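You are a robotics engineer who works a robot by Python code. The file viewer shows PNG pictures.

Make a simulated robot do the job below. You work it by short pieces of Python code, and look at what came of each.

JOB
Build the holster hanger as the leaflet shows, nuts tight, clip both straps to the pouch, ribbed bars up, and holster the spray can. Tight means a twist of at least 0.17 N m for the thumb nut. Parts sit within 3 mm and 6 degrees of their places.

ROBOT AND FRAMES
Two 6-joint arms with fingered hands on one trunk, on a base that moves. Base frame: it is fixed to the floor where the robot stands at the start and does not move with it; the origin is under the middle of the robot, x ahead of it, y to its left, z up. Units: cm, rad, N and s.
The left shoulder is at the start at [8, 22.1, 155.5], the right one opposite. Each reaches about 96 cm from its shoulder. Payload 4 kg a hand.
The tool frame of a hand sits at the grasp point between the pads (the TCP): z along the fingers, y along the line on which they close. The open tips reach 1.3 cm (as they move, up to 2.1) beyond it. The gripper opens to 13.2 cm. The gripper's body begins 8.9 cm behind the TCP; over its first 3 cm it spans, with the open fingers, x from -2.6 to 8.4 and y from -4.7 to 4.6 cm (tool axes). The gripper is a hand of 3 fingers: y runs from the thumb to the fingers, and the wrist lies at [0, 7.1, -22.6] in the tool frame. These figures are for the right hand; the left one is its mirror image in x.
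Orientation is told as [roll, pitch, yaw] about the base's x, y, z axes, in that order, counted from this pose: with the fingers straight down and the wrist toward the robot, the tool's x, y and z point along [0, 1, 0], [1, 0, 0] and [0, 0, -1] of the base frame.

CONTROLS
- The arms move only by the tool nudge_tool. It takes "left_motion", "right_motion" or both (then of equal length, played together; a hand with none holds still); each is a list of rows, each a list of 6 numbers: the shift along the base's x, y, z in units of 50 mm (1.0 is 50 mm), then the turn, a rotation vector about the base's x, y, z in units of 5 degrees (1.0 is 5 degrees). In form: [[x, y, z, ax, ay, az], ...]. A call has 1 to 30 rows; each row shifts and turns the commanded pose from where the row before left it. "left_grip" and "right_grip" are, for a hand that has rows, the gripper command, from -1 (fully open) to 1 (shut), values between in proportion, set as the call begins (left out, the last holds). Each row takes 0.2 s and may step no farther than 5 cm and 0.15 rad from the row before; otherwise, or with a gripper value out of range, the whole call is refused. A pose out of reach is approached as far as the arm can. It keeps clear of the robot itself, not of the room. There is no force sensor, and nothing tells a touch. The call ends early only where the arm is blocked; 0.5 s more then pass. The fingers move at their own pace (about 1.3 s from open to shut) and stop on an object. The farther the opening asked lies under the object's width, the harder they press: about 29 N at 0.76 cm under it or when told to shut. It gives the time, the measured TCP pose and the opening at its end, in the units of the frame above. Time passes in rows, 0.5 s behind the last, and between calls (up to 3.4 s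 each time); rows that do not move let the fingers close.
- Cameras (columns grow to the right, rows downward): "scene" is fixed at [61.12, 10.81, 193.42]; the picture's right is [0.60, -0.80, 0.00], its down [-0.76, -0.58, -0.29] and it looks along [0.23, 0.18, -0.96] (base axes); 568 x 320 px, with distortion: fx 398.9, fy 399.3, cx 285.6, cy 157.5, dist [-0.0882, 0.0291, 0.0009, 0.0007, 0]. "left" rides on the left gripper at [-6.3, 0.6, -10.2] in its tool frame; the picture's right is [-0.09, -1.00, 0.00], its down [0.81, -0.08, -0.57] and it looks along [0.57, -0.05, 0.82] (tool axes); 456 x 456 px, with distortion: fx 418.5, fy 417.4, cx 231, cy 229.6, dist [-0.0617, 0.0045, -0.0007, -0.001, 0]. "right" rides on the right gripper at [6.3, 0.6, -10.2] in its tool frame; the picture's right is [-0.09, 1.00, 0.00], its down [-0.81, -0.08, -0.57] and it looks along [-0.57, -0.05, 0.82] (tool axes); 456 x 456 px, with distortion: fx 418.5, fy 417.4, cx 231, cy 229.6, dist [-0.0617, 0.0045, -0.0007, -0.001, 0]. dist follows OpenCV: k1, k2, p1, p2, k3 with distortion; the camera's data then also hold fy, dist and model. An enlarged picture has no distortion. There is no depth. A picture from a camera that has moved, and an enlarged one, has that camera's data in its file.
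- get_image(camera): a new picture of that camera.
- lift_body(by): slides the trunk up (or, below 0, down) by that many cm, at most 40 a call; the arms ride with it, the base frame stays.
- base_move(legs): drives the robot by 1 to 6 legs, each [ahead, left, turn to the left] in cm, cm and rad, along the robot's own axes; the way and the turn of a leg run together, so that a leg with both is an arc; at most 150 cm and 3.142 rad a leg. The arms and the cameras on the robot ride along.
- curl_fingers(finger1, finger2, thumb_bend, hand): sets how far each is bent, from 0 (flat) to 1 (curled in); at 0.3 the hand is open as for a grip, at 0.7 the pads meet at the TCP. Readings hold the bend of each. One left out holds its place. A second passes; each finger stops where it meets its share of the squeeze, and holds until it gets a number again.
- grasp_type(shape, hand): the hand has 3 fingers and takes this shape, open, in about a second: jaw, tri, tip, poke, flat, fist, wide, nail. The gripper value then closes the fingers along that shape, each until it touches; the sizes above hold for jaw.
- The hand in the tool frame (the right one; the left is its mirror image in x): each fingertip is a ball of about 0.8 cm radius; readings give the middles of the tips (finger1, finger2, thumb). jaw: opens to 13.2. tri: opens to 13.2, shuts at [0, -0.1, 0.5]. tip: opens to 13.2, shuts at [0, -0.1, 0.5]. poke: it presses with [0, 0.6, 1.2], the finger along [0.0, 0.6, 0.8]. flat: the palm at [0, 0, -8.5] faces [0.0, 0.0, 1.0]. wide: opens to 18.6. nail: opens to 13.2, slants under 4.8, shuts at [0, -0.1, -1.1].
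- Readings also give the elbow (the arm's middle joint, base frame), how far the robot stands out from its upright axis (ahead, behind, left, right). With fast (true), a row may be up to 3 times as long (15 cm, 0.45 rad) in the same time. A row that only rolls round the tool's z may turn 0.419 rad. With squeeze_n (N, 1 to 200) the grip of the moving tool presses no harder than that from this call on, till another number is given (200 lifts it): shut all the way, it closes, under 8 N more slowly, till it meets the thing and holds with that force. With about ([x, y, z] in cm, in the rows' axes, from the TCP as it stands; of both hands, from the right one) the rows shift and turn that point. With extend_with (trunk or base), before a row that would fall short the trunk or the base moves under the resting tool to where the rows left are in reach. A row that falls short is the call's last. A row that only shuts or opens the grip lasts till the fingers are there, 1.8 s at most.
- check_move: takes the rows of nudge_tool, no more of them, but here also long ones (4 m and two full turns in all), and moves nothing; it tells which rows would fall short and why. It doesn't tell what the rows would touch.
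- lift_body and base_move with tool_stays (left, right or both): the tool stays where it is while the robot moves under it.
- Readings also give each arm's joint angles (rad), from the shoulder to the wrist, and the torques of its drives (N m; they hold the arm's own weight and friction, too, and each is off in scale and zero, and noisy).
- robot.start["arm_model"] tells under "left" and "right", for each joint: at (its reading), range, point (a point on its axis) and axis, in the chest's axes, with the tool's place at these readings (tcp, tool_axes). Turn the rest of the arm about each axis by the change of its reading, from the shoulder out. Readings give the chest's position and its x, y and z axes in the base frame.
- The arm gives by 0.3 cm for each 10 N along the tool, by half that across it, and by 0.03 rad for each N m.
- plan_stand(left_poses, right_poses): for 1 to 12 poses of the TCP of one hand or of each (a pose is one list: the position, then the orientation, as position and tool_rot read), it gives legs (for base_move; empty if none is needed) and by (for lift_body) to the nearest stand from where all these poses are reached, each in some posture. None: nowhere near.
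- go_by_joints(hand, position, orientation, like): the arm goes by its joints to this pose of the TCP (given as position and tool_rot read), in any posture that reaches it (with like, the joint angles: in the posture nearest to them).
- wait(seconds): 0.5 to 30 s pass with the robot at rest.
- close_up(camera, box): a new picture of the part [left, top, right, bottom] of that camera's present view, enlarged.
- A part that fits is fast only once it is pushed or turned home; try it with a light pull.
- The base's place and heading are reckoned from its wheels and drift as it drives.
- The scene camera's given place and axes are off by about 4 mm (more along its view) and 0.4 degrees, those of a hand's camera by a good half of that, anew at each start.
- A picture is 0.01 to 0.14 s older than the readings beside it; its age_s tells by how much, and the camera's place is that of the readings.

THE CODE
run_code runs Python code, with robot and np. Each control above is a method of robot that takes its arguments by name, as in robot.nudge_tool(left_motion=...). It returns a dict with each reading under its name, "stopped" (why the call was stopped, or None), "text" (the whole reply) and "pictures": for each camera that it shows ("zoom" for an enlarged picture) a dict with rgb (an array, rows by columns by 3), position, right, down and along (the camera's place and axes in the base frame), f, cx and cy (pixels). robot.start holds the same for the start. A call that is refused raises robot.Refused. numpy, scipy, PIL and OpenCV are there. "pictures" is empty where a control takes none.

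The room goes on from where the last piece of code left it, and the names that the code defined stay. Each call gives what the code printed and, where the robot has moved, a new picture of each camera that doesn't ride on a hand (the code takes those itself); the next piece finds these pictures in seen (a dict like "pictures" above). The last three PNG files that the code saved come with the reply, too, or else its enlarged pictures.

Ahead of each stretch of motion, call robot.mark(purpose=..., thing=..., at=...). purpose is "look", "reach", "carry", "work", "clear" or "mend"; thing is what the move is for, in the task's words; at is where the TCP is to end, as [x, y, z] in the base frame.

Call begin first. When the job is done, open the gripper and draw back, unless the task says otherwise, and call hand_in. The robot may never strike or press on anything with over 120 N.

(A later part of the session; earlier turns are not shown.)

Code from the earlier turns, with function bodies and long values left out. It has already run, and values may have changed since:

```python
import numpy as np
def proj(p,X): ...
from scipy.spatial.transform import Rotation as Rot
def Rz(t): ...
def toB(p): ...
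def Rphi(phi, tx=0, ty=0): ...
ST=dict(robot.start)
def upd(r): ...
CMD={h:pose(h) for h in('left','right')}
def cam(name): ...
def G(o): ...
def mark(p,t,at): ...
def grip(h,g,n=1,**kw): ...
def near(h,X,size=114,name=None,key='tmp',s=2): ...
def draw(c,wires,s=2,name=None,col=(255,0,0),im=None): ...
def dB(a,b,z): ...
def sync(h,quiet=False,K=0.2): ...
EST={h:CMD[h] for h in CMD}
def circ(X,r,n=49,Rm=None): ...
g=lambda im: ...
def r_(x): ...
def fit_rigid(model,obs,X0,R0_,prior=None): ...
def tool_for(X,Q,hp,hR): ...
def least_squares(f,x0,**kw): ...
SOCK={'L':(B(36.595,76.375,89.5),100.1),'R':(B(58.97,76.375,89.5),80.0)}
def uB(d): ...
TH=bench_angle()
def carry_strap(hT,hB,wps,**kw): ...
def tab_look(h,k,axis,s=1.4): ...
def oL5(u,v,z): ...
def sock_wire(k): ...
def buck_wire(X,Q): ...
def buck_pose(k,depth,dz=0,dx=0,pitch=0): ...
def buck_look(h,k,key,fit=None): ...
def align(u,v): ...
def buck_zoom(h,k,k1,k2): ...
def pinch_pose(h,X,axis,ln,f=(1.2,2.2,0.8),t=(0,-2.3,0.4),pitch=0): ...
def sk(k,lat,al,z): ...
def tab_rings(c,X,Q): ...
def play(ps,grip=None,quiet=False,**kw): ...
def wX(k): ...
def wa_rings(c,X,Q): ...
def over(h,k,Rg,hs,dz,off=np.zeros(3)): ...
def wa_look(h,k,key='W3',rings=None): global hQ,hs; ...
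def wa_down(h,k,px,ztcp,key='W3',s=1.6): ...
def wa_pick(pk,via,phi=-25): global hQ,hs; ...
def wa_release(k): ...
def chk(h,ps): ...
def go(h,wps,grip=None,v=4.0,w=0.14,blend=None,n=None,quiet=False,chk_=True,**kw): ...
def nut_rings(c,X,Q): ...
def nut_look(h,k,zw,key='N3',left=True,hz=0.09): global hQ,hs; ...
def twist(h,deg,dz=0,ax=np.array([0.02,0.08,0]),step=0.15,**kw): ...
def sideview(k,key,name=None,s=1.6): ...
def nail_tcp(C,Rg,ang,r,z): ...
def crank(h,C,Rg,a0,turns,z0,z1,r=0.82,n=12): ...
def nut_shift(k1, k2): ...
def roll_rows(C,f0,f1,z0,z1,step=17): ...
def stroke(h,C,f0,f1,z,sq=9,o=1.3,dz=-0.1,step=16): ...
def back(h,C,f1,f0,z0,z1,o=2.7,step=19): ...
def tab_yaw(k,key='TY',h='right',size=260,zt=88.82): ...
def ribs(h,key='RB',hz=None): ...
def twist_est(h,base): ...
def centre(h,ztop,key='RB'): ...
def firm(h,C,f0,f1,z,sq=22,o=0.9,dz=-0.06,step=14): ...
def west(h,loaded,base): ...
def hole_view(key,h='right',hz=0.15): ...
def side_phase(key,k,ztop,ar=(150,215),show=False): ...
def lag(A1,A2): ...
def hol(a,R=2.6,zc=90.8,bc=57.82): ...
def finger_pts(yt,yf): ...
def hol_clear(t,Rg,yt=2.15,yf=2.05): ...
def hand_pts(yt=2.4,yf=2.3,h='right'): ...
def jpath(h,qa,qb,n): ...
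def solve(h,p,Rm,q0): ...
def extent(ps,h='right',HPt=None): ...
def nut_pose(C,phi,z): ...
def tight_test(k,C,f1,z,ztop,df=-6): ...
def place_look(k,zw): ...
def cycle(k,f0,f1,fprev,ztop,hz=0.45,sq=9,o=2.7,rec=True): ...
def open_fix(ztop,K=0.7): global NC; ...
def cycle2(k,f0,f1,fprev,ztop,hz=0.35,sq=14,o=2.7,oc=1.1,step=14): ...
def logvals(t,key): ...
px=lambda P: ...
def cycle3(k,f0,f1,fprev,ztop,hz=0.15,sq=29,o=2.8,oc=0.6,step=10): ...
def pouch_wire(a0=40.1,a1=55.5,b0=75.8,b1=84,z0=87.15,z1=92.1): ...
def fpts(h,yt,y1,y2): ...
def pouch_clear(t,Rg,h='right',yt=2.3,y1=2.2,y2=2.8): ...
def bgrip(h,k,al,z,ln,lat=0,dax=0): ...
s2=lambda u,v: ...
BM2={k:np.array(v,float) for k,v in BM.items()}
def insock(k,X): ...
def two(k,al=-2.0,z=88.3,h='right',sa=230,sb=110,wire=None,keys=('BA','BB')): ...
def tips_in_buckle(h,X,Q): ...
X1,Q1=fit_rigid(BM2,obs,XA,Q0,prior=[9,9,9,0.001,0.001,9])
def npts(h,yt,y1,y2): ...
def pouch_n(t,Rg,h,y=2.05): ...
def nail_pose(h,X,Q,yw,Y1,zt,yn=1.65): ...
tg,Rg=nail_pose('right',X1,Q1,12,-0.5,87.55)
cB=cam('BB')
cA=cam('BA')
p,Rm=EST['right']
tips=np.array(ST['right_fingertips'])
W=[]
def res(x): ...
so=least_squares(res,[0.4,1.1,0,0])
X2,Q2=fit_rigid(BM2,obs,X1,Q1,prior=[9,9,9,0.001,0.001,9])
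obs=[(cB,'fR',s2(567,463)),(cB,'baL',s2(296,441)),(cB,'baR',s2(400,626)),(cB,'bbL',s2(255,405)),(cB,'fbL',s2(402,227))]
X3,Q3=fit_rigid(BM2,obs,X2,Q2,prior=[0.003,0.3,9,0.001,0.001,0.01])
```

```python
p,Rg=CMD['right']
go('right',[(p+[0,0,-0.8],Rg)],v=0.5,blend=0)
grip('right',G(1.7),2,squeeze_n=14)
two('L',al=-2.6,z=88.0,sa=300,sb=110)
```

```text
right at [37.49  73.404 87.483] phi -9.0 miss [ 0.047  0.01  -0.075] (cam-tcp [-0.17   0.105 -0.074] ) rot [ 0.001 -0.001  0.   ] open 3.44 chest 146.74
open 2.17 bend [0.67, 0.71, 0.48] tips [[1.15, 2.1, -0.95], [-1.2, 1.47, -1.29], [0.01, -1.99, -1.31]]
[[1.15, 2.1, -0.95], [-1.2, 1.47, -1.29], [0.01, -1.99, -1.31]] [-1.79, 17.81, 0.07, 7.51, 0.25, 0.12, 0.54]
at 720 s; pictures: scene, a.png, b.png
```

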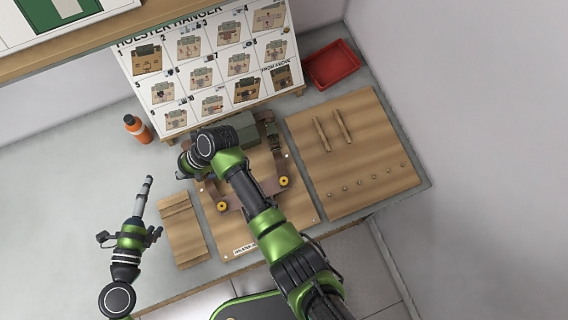

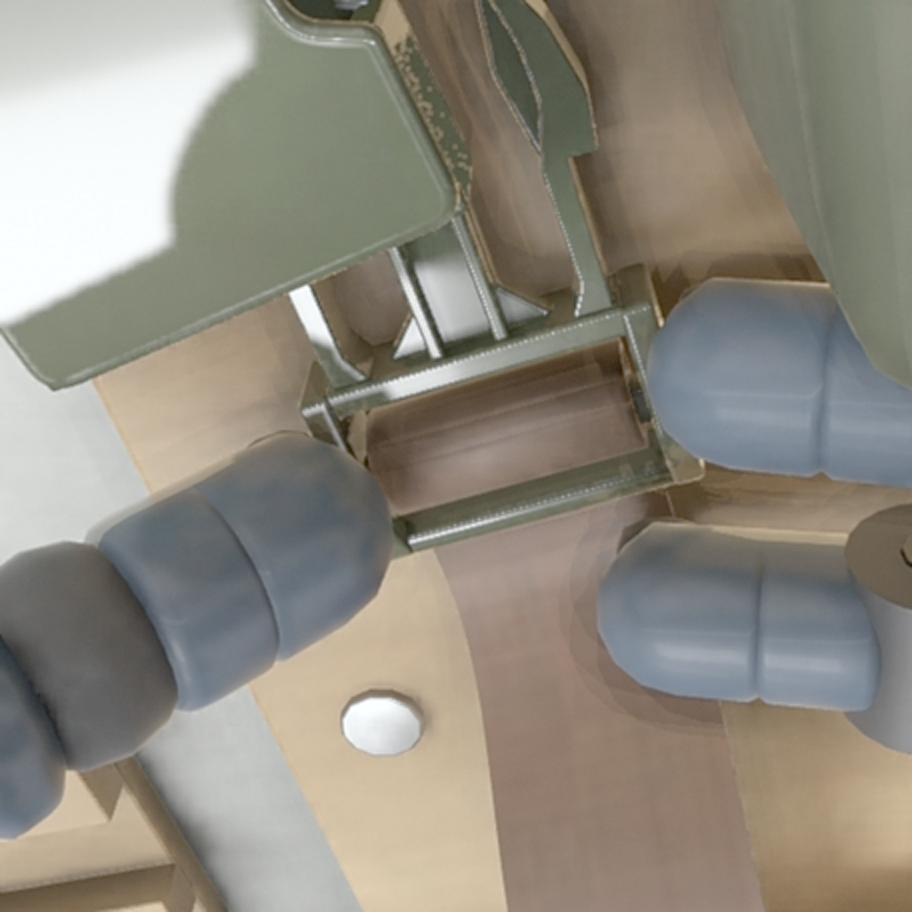

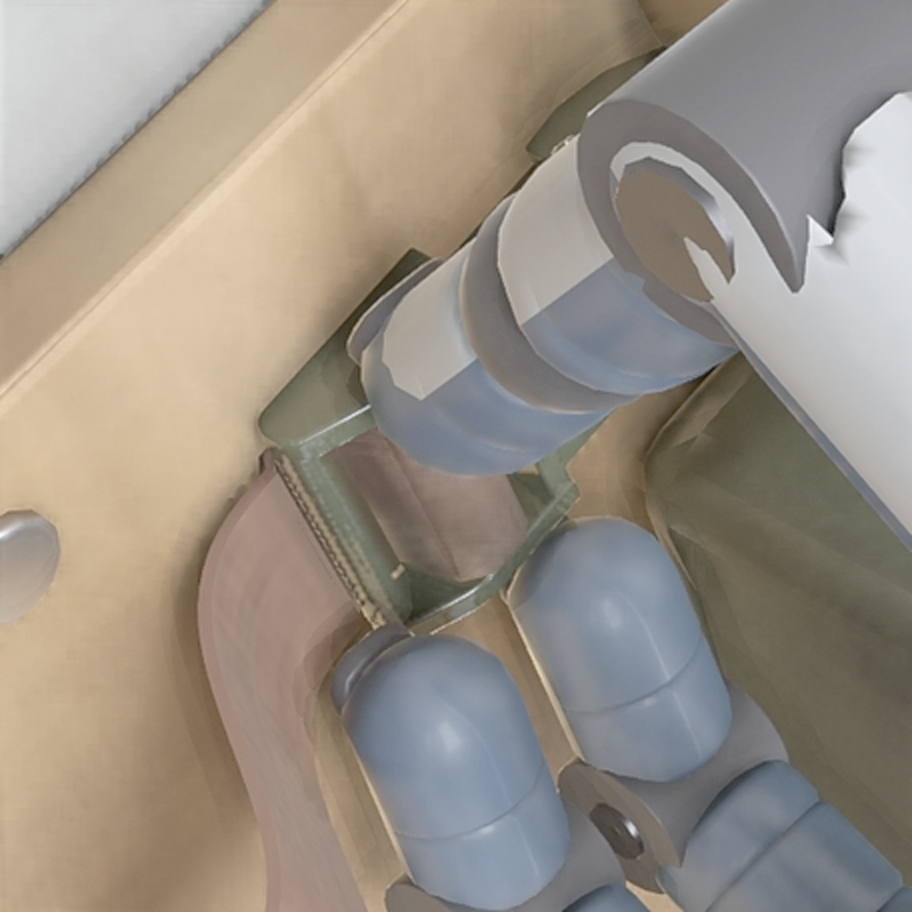

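```python
cA=cam('BA')
obs=[(cA,'fL',s2(301,408)),(cA,'fR',s2(650,302)),(cA,'baR',s2(703,478))]
X2,Q2=fit_rigid(BM2,obs,X2,Q2,prior=[9,9,0.02,0.001,0.001,9]); print(tips_in_buckle('right',X2,Q2))
p,Rm=EST['right']; hpB=Rm.T@(X2-p); hRB=Rm.T@Q2
p,Rg=CMD['right']; u=uB(96)
mark('carry','left buckle',bgrip('right','L',-3.3,90.1,0)[0])
go('right',[(p-0.15*u+[0,0,0.35],Rg),(p-1.0*u+[0,0,0.6],Rg)],v=0.45)
p,Rm=EST['right']; two('L',al=-3.0,z=88.4,sa=330,sb=120,wire=buck_wire(p+Rm@hpB,Rm@hRB))
```

```text
pos [37.463 74.64  87.44 ] rot deg [ 0.015 -0.003  4.585] res [-0.3 -0.2 -0.4 -0.7  0.8  1.2]
[[ 2.24 -0.61  0.99]
 [ 1.08 -2.75  1.33]
 [-2.   -0.76  1.35]]
right at [37.606 72.425 88.078] phi -9.0 miss [ 0.058  0.078 -0.024] (cam-tcp [ 0.049  0.089 -0.202] ) rot [ 0.001  0.001 -0.   ] open 1.91 chest 146.74
[[1.15, 2.11, -0.86], [-1.22, 1.16, -1.39], [0.0, -1.82, -1.21]] [-1.75, 18.19, 0.04, 8.86, 0.58, 0.21, 0.45]
at 721 s; pictures: scene, a.png, b.png
```

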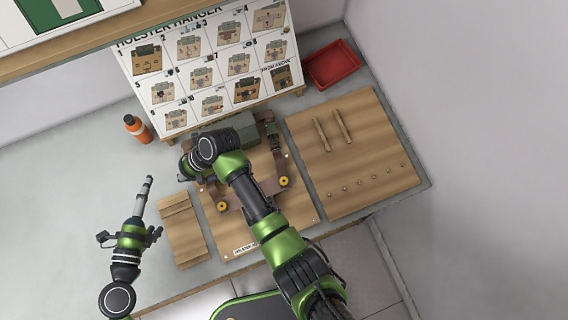

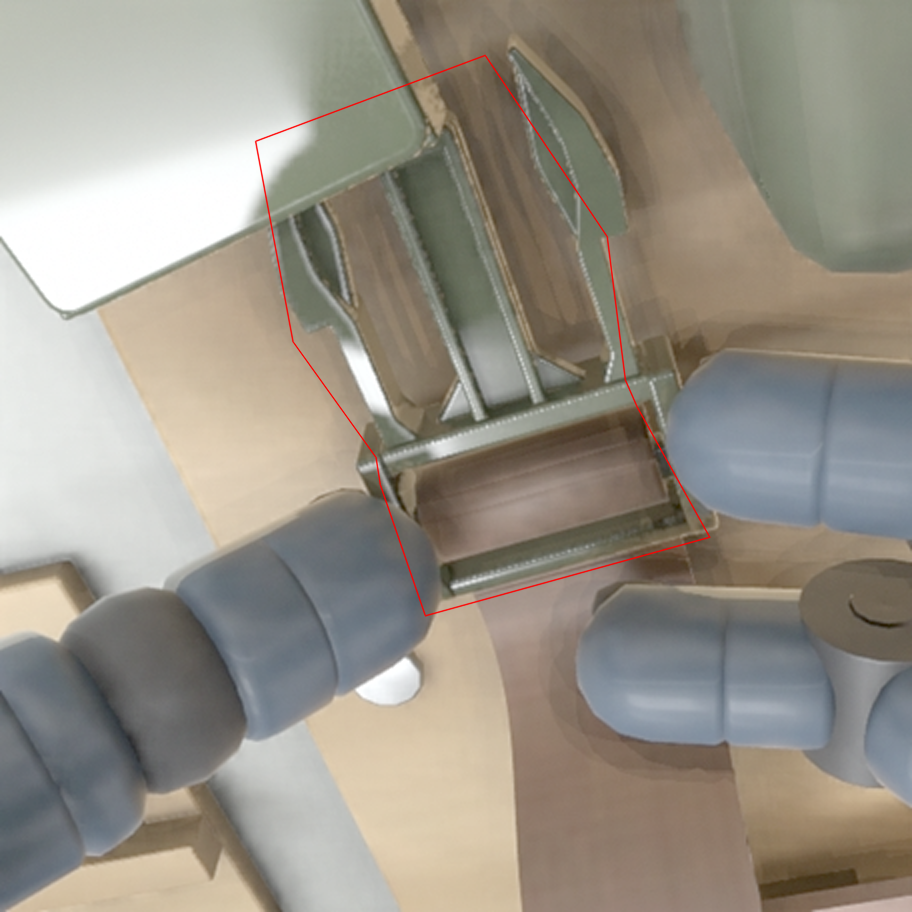

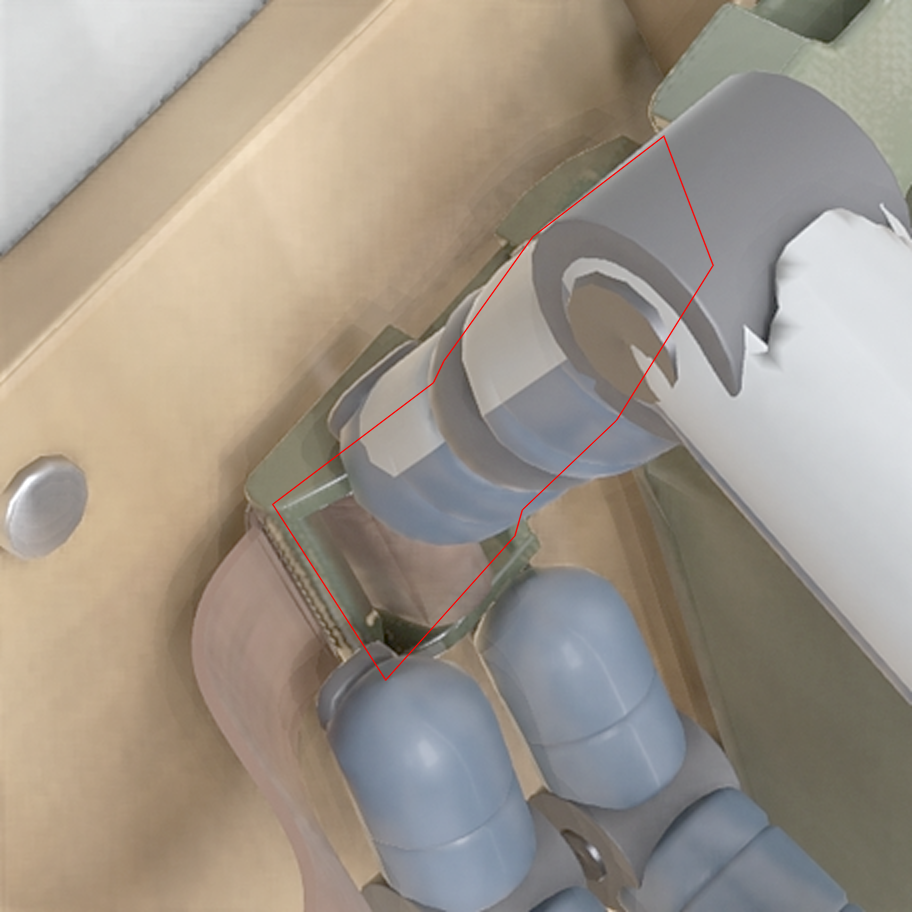

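```python
cA=cam('BA'); cB=cam('BB'); p,Rm=EST['right']
def bfit(oa,ob=None,X0=None,Q0_=None,prior=(9,9,9,9,9,9),h='right',k='L',upd_=True):
    global hpB,hRB
    p,Rm=EST[h]; obs=[(cam('BA'),k_,s2(*v)) for k_,v in oa.items()]+[(cam('BB'),k_,s2(*v)) for k_,v in (ob or {}).items()]
    X,Q=fit_rigid(BM2,obs,p+Rm@hpB if X0 is None else X0,Rm@hRB if Q0_ is None else Q0_,prior=prior)
    ax=SOCK[k][1]; Qs=Rz(TH+np.radians(ax-90)); e=Rot.from_matrix(Qs.T@Q).as_euler('xyz',degrees=True)
    print('front',insock(k,X),'tips',insock(k,X+Q@[0,3.18,0]),'pitch,roll,yaw',e.round(1)); print(tips_in_buckle(h,X,Q).tolist())
    if upd_: hpB=Rm.T@(X-p); hRB=Rm.T@Q
    return X,Q
oa={'ptR':(511,45),'shR':(627,230),'shL':(297,331),'fL':(357,467),'fR':(672,371),'baR':(717,525)}
ob={'bbL':(246,485),'fbL':(392,325),'baL':(283,515),'sbL':(497,236),'fR':(538,548)}
bfit(oa,upd_=False); X3,Q3=bfit(oa,ob)
```

```text
pos [37.722 73.781 88.15 ] rot deg [3.764 1.627 3.147] res [-0.8 -0.   0.2  0.3  2.1  1.6 -2.6 -1.3  1.5 -1.2 -0.5  0.6]
front [ 0.64 -2.74 88.15] tips [ 1.03  0.41 88.36] pitch,roll,yaw [ 3.8  1.5 -6.9]
[[2.09, -0.61, 0.89], [0.65, -2.69, 1.52], [-2.0, -0.89, 1.15]]
pos [37.735 73.677 88.068] rot deg [-0.072  2.415  3.811] res [-0.7  1.   0.1  0.1  5.4  3.1  0.3  1.   2.3 -1.   2.1  4.  -2.4  0.3 -0.5 -3.   1.9 -0.2  2.9 -5.2  0.4 -3.9]
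front [ 0.64 -2.85 88.07] tips [ 0.99  0.31 88.07] pitch,roll,yaw [ 0.   2.4 -6.3]
[[2.06, -0.59, 0.96], [0.59, -2.69, 1.42], [-2.04, -0.84, 1.14]]
at 721 s; pictures: none, as the robot has not moved
```

```python
X3,Q3=bfit(oa,X0=X3,Q0_=Q3,prior=(9,9,9,0.05,0.05,9))
t1,R1_=buck_pose('L',-0.5,dz=-1.15,dx=0.45); t2,R2_=buck_pose('L',-0.45,dz=0,dx=-0.07)
R1_=Rot.from_matrix(np.array([CMD['right'][1],R2_])).mean().as_matrix(); t1=t1+0
print(toB(t1),toB(t2),pouch_n(t2,R2_,'right'))
go('right',[(CMD['right'][0]-0.95*uB(97)+dB(-0.15,0,0.25),R1_),(t2,R2_)],v=0.5,w=0.06)
p,Rm=EST['right']; two('L',al=-1.7,z=89.5,sa=330,sb=120,wire=buck_wire(p+Rm@hpB,Rm@hRB))
```

```text
pos [37.72  73.773 88.14 ] rot deg [3.414 1.814 3.145] res [-0.8 -0.1  0.1  0.2  2.3  1.6 -2.6 -1.2  1.4 -1.2 -0.5  0.8]
front [ 0.64 -2.75 88.14] tips [ 1.03  0.4  88.33] pitch,roll,yaw [ 3.5  1.7 -6.9]
[[2.09, -0.61, 0.9], [0.65, -2.69, 1.51], [-2.0, -0.89, 1.15]]
[37.747 71.473 88.364] [37.226 71.431 89.514] 2.13
sim right rows 6 worst 0.01 margin 0.52 jump 0.04 q [-0.37   0.499  0.     1.083  0.652 -1.484  1.788]
right at [37.226 71.43  89.493] phi -1.7 miss [ 0.001 -0.003 -0.107] (cam-tcp [ 0.079  0.054 -0.006] ) rot [-0.001  0.003  0.002] open 1.95 chest 146.74
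[[1.14, 2.1, -0.94], [-1.23, 1.34, -1.31], [0.0, -1.82, -1.21]] [-1.13, 19.66, -0.08, 8.87, 0.62, 0.26, 0.47]
at 723 s; pictures: scene, a.png, b.png
```

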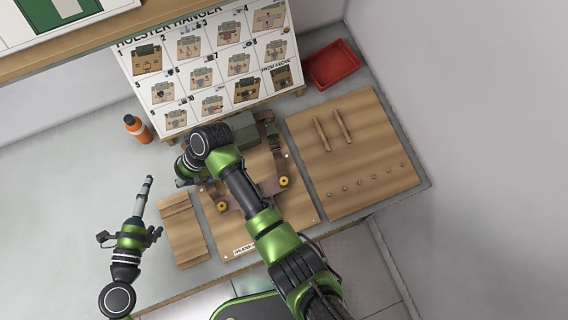

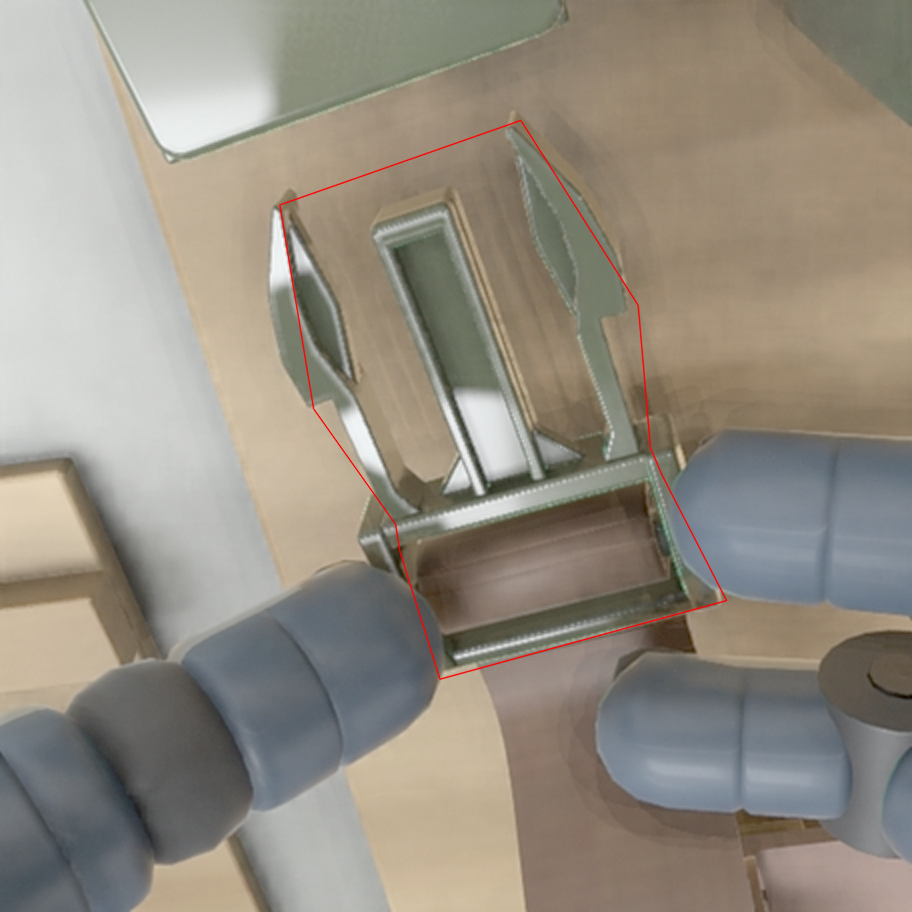

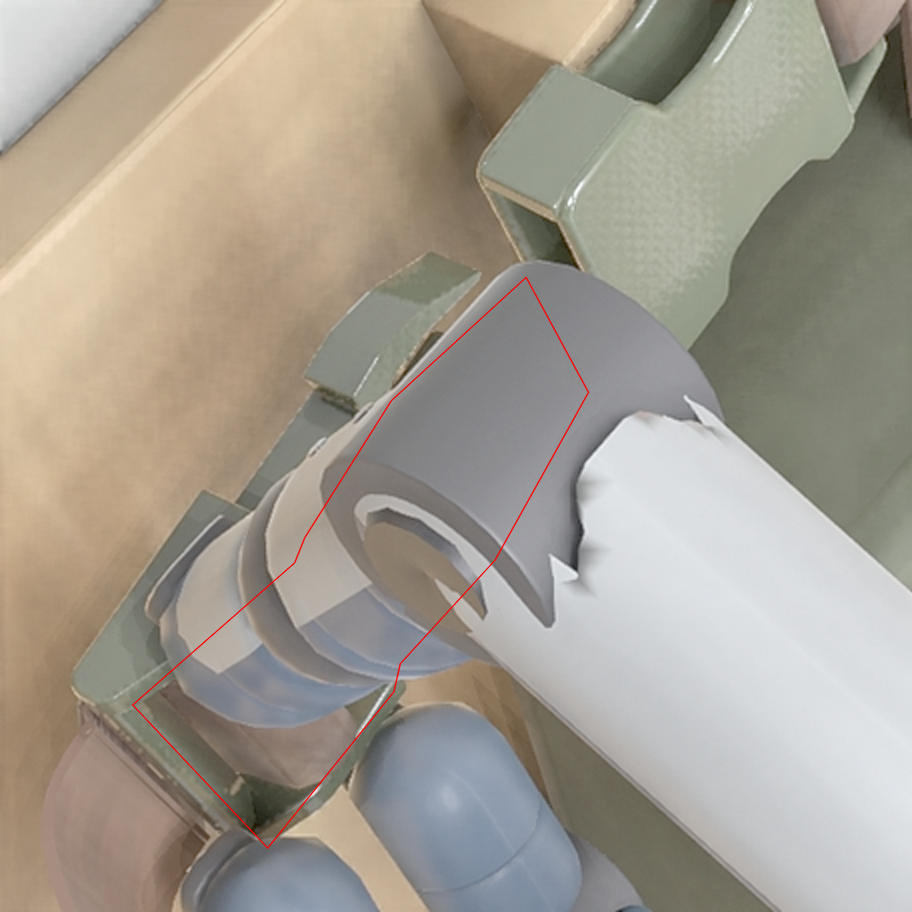

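```python
near('right',sk('L',0,-0.6,89.7),200,key='CA'); near('left',sk('L',-1.2,-0.7,89.5),76,key='CB')
for key,nm in(('CA','a.png'),('CB','b.png')):
    c=cam(key); c['rgb']=g(c['rgb']); draw(c,[],s=2,name=nm)
```

```text
at 723 s; pictures: a.png, b.png
```

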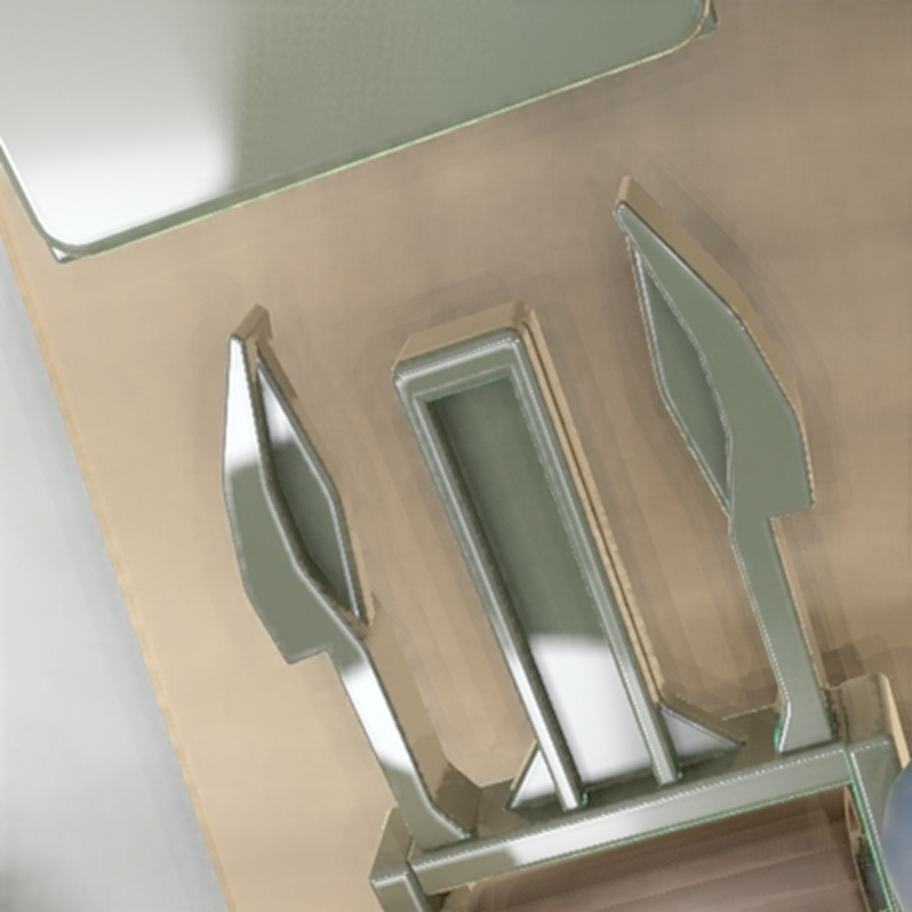

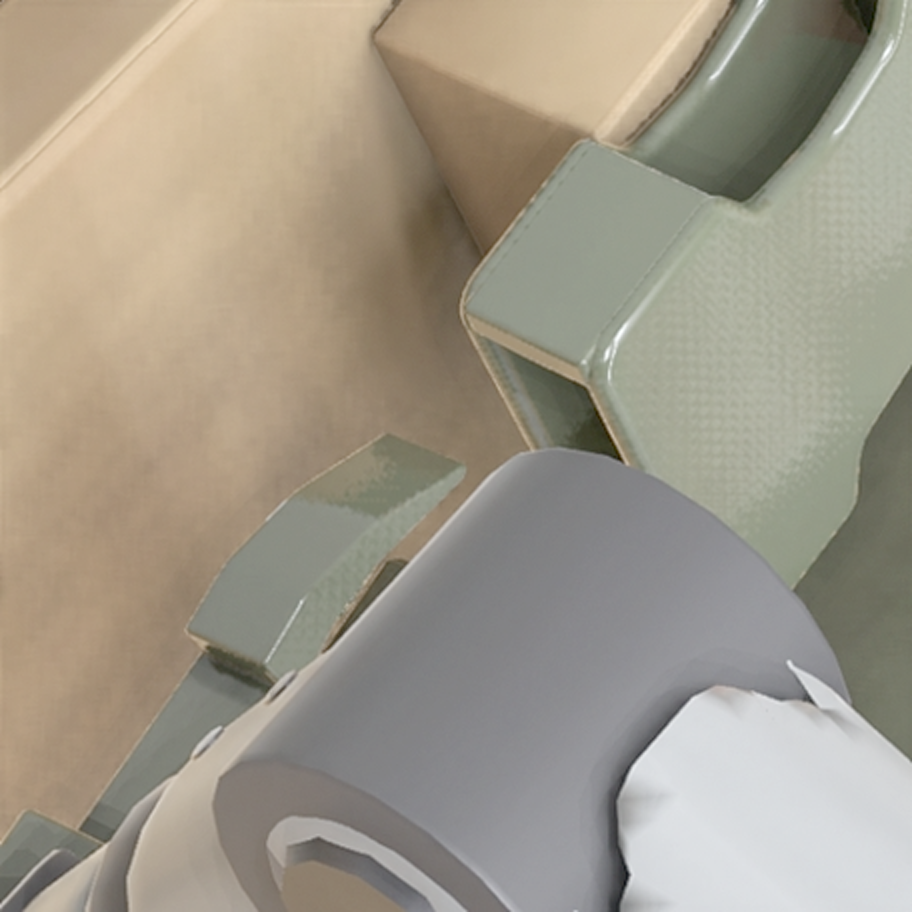

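```python
BM2.update(pbL=np.array([-1.04,3.18,-0.26]),pbR=np.array([1.05,3.18,-0.26]))
SM2={'cL':np.array([-1.645,0,0.42]),'cR':np.array([1.645,0,0.42]),'mL':np.array([-1.645,0,0.0]),'mR':np.array([1.645,0,0.0]),'wL':np.array([-1.645,1.3,0.0]),'wR':np.array([1.645,1.3,0.0])}
def jfit(k,h,bo,so_,oth):
    """bo,so_: lists of (view,key,px2); views in oth get a common picture offset"""
    global hpB,hRB
    p,Rm=EST[h]; Xb0=p+Rm@hpB; Qb0=Rm@hRB; Xs0,ax=SOCK[k]; Qs0=Rz(TH+np.radians(ax-90)); C={v:cam(v) for v,_,_ in bo+so_}
    def r_(x):
        Qb=Rot.from_rotvec(x[3:6]).as_matrix()@Qb0; Qs=Rz(x[9])@Qs0; o=[]
        for L_,M_,X,Q in((bo,BM2,Xb0+x[:3],Qb),(so_,SM2,Xs0+x[6:9],Qs)):
            for v,key,uv in L_:
                m=M_[key]+([0,x[12],0] if M_ is SM2 and key[0]=='w' else 0)
                o+=list(proj(C[v],X+Q@m)+(x[10:12]*C[v]['f']/1000 if v in oth else 0)-np.array(s2(*uv)))
        return np.r_[o,x[6:9]/0.15,x[9]/0.004,x[10:12]/6,x[12]/0.3]
    s_=least_squares(r_,np.zeros(13)); x=s_.x; Qb=Rot.from_rotvec(x[3:6]).as_matrix()@Qb0; Qs=Rz(x[9])@Qs0; Xb=Xb0+x[:3]; Xs=Xs0+x[6:9]
    n=2*len(bo+so_); print('res',s_.fun[:n].round(1),'socket shift',toB(x[6:9]).round(2),'cam off',x[10:12].round(1))
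    rel=lambda m:((Xb+Qb@np.array(m)-Xs)@Qs).round(2); e=Rot.from_matrix(Qs.T@Qb).as_euler('xyz',degrees=True)
    print('tip mid',rel([0,3.18,0.02]),'tipL',rel([-1.04,3.18,0.02]),'tipR',rel([1.05,3.18,0.02]),'front',rel([0,0,0.02]),'pitch,roll,yaw',e.round(1))
    hpB=Rm.T@(Xb-p); hRB=Rm.T@Qb; print(tips_in_buckle(h,Xb,Qb).tolist()); return Xs,Qs
bo=[('CA','ptL',(234,335)),('CA','ptR',(620,204)),('CA','pbL',(260,305)),('CA','pbR',(627,177)),('CA','shL',(288,663)),('CA','shR',(812,508)),('CA','fL',(370,880)),('CA','fR',(891,738)),
    ('CB','ptL',(465,466)),('CB','pbL',(386,434)),('CB','sbL',(187,632)),('CB','shL',(264,667)),('CB','fbL',(26,810)),('BB','bbL',(72,690)),('BB','baL',(112,720))]
so_=[('CA','cL',(57,262)),('CA','cR',(718,30)),('CB','mL',(528,344)),('CB','wL',(647,168))]
XS,QS=jfit('L','right',bo,so_,('CB','BB'))
```

```text
res [ 1.2 -2.  -0.5 -1.7 -0.  -0.1 -1.4  1.5  0.3  0.6  0.  -0.5 -1.3  0.7  0.5  0.2 -0.6 -0.7  1.4  1.2  1.2  0.7 -0.1 -0.9 -1.3  2.8 -3.2  0.6  1.  -1.9  1.2
  1.9  0.2 -0.5 -1.6 -4.1  2.4  1.9] socket shift [-0.12  0.12  0.09] cam off [-3.4  2.8]
tip mid [-0.08 -0.68 -0.37] tipL [-1.12 -0.69 -0.42] tipR [ 0.97 -0.68 -0.31] front [-0.07 -3.85 -0.14] pitch,roll,yaw [-4.2 -2.8  0.3]
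[[2.22, -0.6, 0.87], [0.98, -2.76, 1.24], [-1.85, -0.89, 1.23]]
at 723 s; pictures: none, as the robot has not moved
```

```python
def bp(depth,dz=0,dx=0,pitch=0,roll=0):
    Q=QS@Rot.from_euler('xy',[pitch,roll],degrees=True).as_matrix(); tip=XS+QS@np.array([dx,depth,dz])
    return tool_for(tip-Q@np.array([0,3.18,0.02]),Q,hpB,hRB)
t,Rg=bp(-0.2,pitch=-0.5,roll=-0.7); print(toB(t),toB(Rg[:,2]))
go('right',[(t,Rg)],v=0.3,w=0.04,blend=0)
def close2(k,h='right',al=-0.5,lat=-1.2,sa=200):
    o='left' if h=='right' else 'right'; sync(h,True,K=0); sync(o,True,K=0)
    near(h,sk(k,0,al,89.7),sa,key='CA'); near(o,sk(k,lat,al,89.5),76,key='CB'); p,Rm=EST[h]; X=p+Rm@hpB; Q=Rm@hRB
    for key,nm in(('CA','a.png'),('CB','b.png')):
        c=cam(key); c['rgb']=g(c['rgb']); draw(c,[],s=2,name=nm)
    print(ST[h+'_fingertips'],ST[h+'_joint torques'])
close2('L')
```

```text
[37.209 71.909 89.578] [-0.01   0.002 -1.   ]
right at [37.21  71.9   89.588] phi -2.4 miss [ 0.007 -0.042  0.047] (cam-tcp [ 0.08   0.147 -0.109] ) rot [-0.002  0.    -0.005] open 1.93 chest 146.74
[[1.14, 2.1, -0.94], [-1.23, 1.34, -1.31], [0.0, -1.82, -1.21]] [-1.73, 18.23, 0.57, 9.28, 0.7, 0.15, 0.38]
at 724 s; pictures: scene, a.png, b.png
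```

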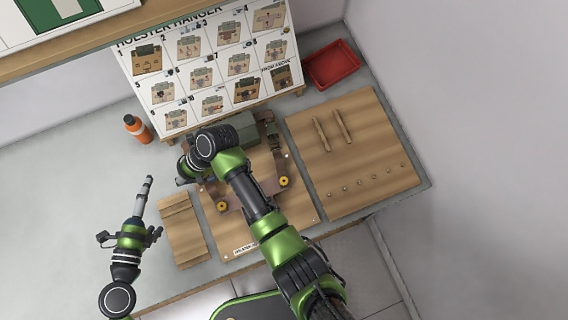

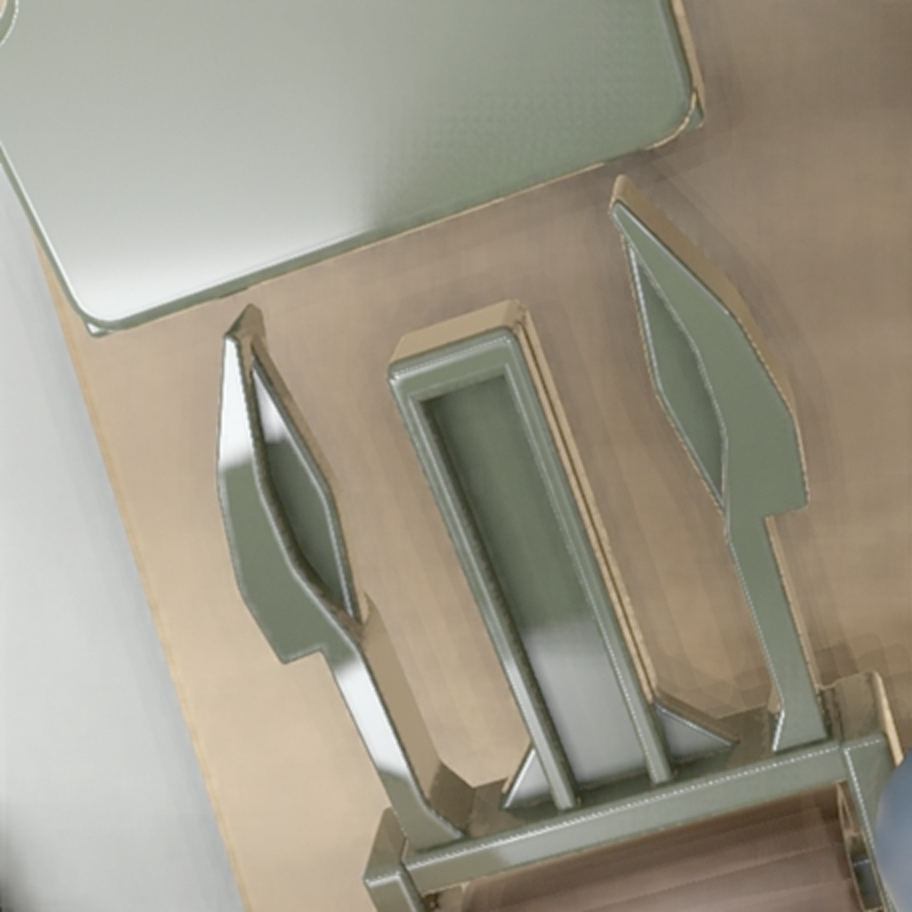

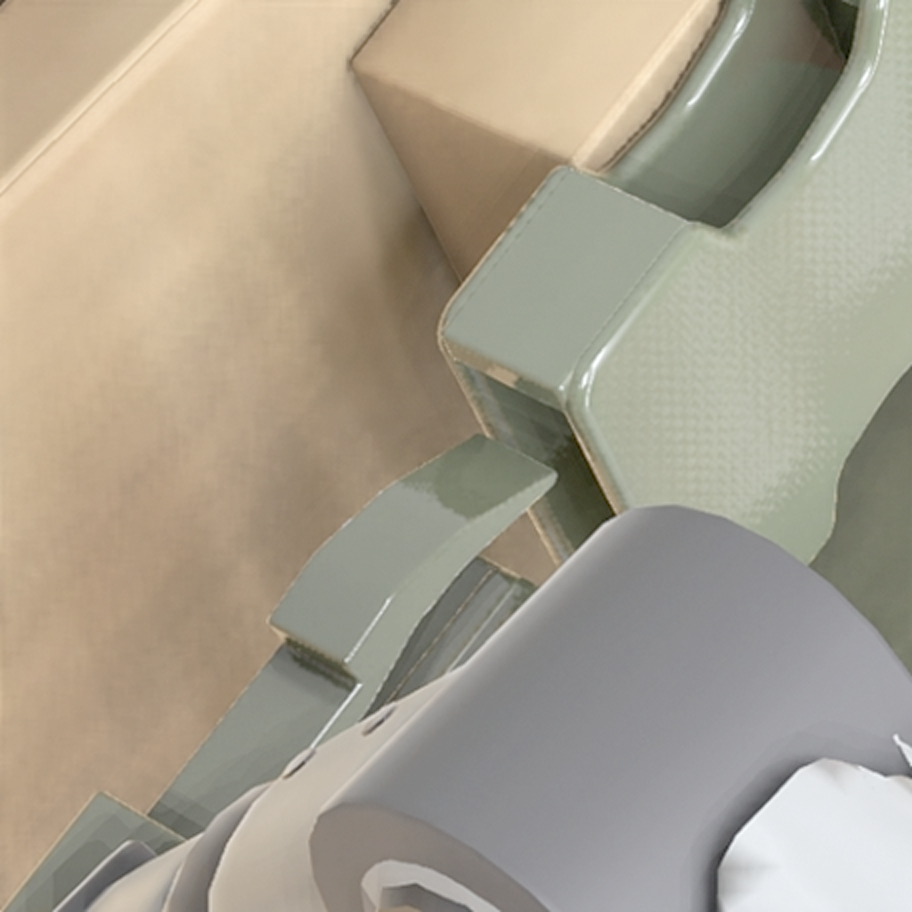

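```python
bo=[('CA','ptL',(229,334)),('CA','ptR',(615,202)),('CA','pbL',(251,304)),('CA','pbR',(622,175)),('CA','shL',(282,663)),('CA','shR',(806,505)),('CA','fL',(363,881)),('CA','fR',(884,736)),
    ('CB','ptL',(556,475)),('CB','pbL',(477,435)),('CB','sbL',(268,623)),('CB','shL',(345,661)),('CB','fbL',(103,792))]
so_=[('CA','cL',(90,335)),('CA','cR',(705,126)),('CB','mL',(505,371)),('CB','wL',(626,194))]
XS,QS=jfit('L','right',bo,so_,('CB','BB'))
c=cam('CB'); print(proj(c,XS+QS@[-1.04,0,0])*2-proj(c,XS+QS@[-1.04,-0.1,0])*2,proj(c,XS+QS@[-1.04,0,0.1])*2-proj(c,XS+QS@[-1.04,0,0])*2,proj(c,XS+QS@[-0.94,0,0.])*2-proj(c,XS+QS@[-1.04,0,0])*2)
```

```text
res [ 0.8 -2.2  0.2 -1.4  0.7 -0.2 -1.8  1.8 -0.3  0.4  0.2  0.1 -1.7  0.1  0.6 -0.2 -0.3 -1.7  2.1  0.4  1.7  0.4  0.1  1.1 -4.5  2.   1.3  2.3  0.2 -0.8 -1.4
 -4.   2.3  1.8] socket shift [-0.13  0.12  0.08] cam off [-2.8  3.3]
tip mid [ 0.06 -0.2   0.02] tipL [-0.98 -0.19  0.02] tipR [ 1.11 -0.21  0.01] front [ 0.04 -3.38  0.03] pitch,roll,yaw [-0.3  0.3 -0.4]
[[2.2, -0.59, 0.92], [0.96, -2.75, 1.28], [-1.87, -0.89, 1.21]]
[ 10.229 -13.233] [13.204  6.494] [4.847 9.444]
at 724 s; pictures: none, as the robot has not moved
```

```python
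b0=ST['right_joint torques']; p,Rg=CMD['right']; u=QS[:,1]
t,Rg=bp(0.55,dx=0.01)
mark('work','left buckle',bp(1.7)[0])
go('right',[(t,Rg)],v=0.25,blend=0); print(west('right',ST['right_joint torques'],b0))
close2('L',al=-0.9,sa=300)
```

```text
right at [37.057 72.631 89.548] phi -1.9 miss [-0.028 -0.027  0.001] (cam-tcp [ 0.076  0.115 -0.143] ) rot [ 0.001 -0.     0.002] open 1.94 chest 146.74
[ 0.75 -0.19 -0.62  0.01 -0.03  0.03]
[[1.14, 2.1, -0.94], [-1.17, 1.25, -1.23], [0.0, -1.82, -1.21]] [-1.46, 19.76, -0.14, 8.9, 0.78, 0.3, 0.36]
at 725 s; pictures: scene, a.png, b.png
```

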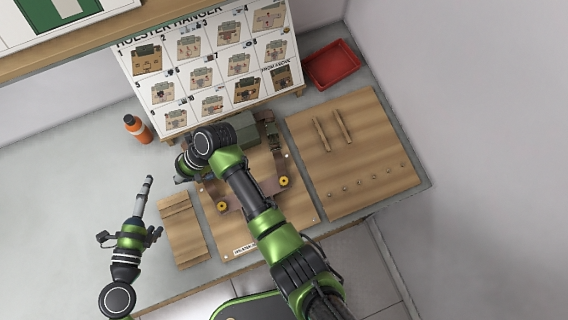

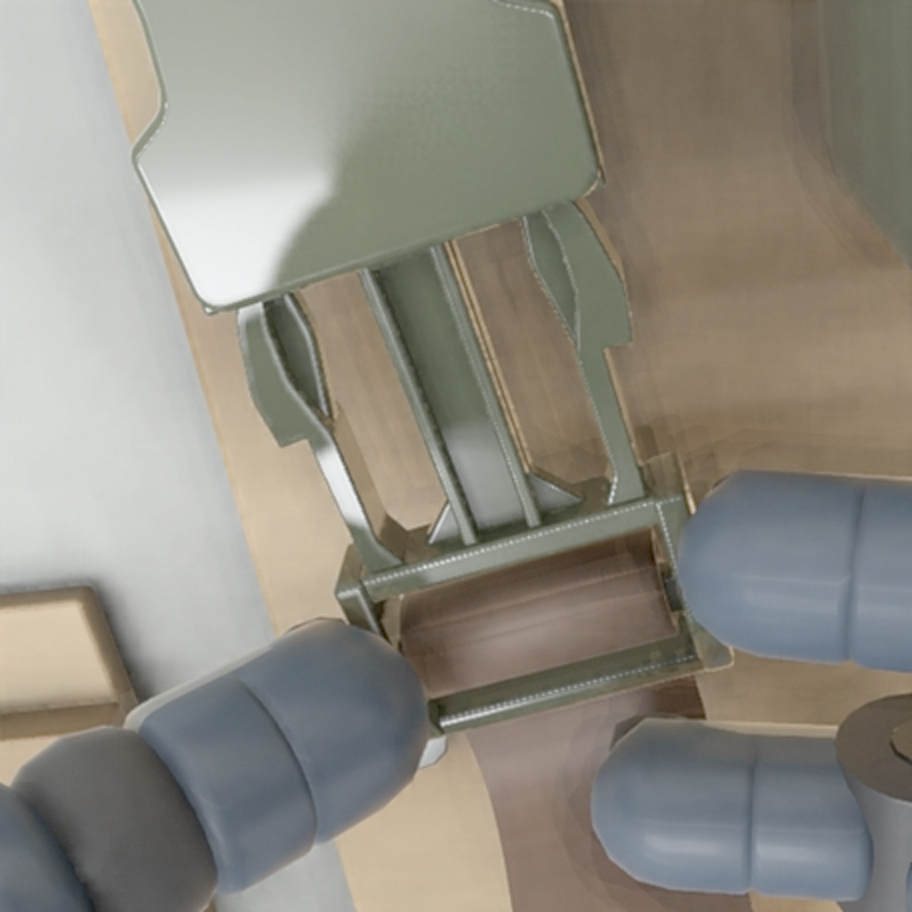

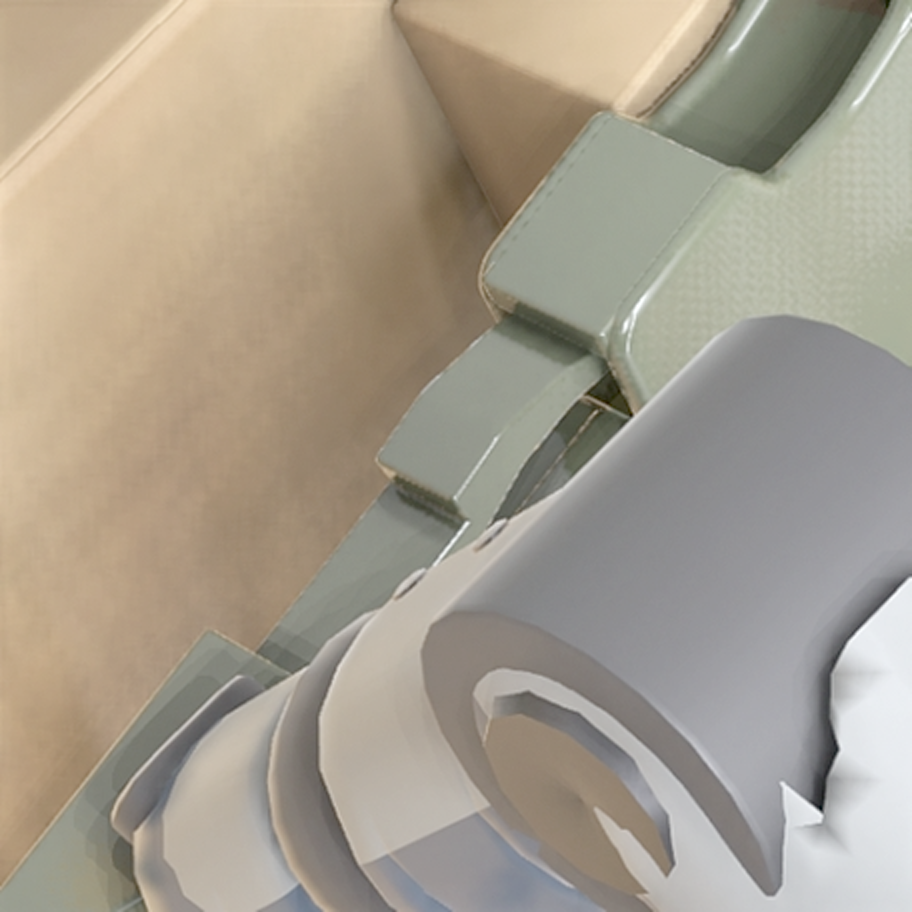

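```python
print([(d,pouch_n(*bp(d),'right',2.1)) for d in(1.2,1.5,1.8,2.0,2.2)])
p,Rg=CMD['right']
go('right',[(p+0.7*u,Rg)],v=0.25,blend=0); print(west('right',ST['right_joint torques'],b0))
close2('L',al=-0.9,sa=300)
```

```text
[(1.2, 0.43), (1.5, 0.15), (1.8, -0.14), (2.0, -0.32), (2.2, -0.5)]
right at [36.941 73.317 89.546] phi -1.8 miss [ 0.027 -0.017 -0.011] (cam-tcp [-0.075  0.152  0.095] ) rot [0.    0.001 0.002] open 1.94 chest 146.74
[ 2.26  0.64  0.18 -0.03 -0.02  0.01]
[[1.14, 2.1, -0.94], [-1.2, 1.29, -1.34], [0.0, -1.82, -1.21]] [-1.31, 19.99, -0.36, 9.18, 0.37, 0.58, 0.21]
at 726 s; pictures: scene, a.png, b.png
```

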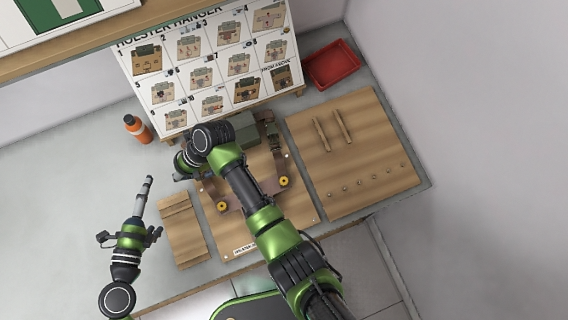

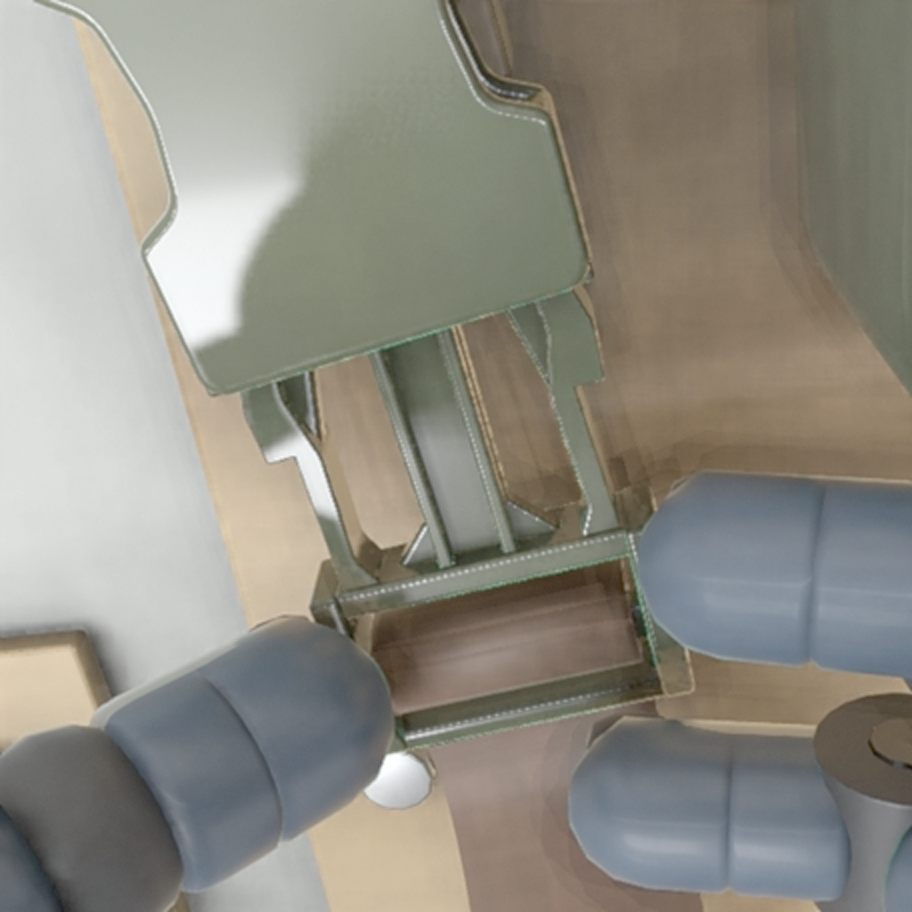

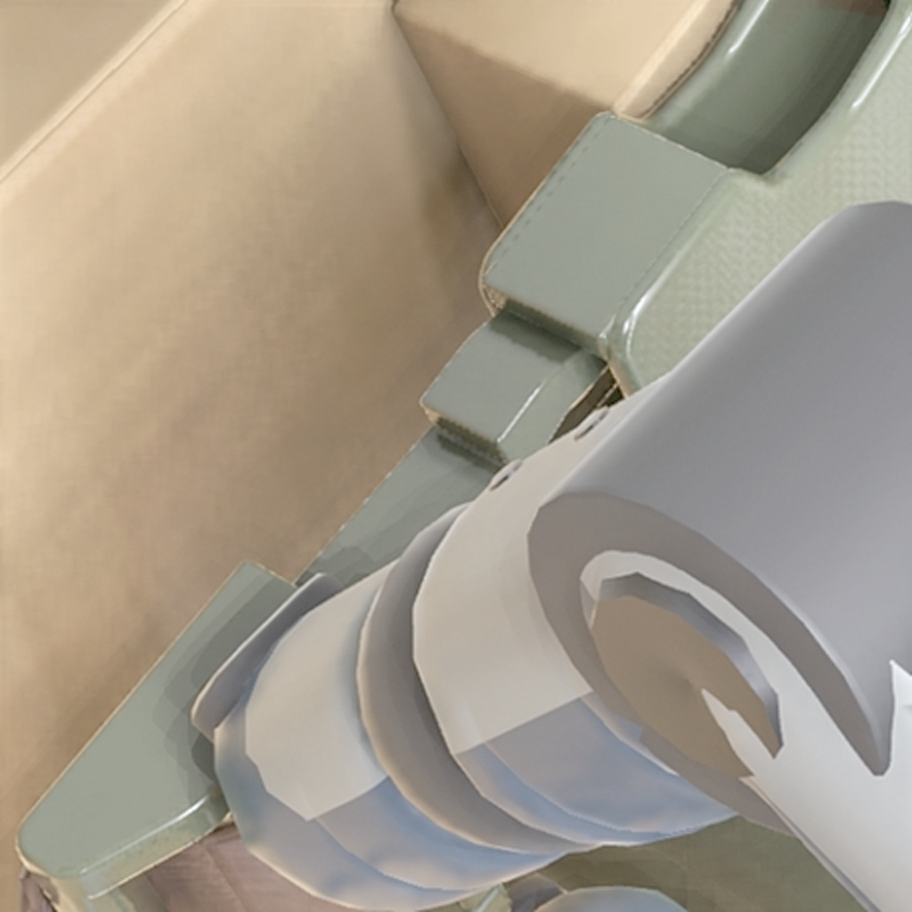

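```python
p,Rg=CMD['right']; print(pouch_n(p+0.52*u,Rg,'right',2.1))
go('right',[(p+0.52*u,Rg)],v=0.25,blend=0); print(west('right',ST['right_joint torques'],b0))
close2('L',al=-0.9,sa=300)
```

```text
-0.1
right at [36.857 73.827 89.534] phi -2.0 miss [ 0.033 -0.011 -0.062] (cam-tcp [ 0.015  0.154 -0.172] ) rot [ 0.    -0.001  0.   ] open 1.66 chest 146.74
[ 0.63  0.04 -0.49 -0.   -0.04  0.05]
[[1.16, 1.55, -1.16], [-1.17, 1.58, -1.09], [0.01, -1.64, -1.21]] [-1.45, 19.75, 0.13, 8.67, 0.71, 0.27, 0.39]
at 728 s; pictures: scene, a.png, b.png
```

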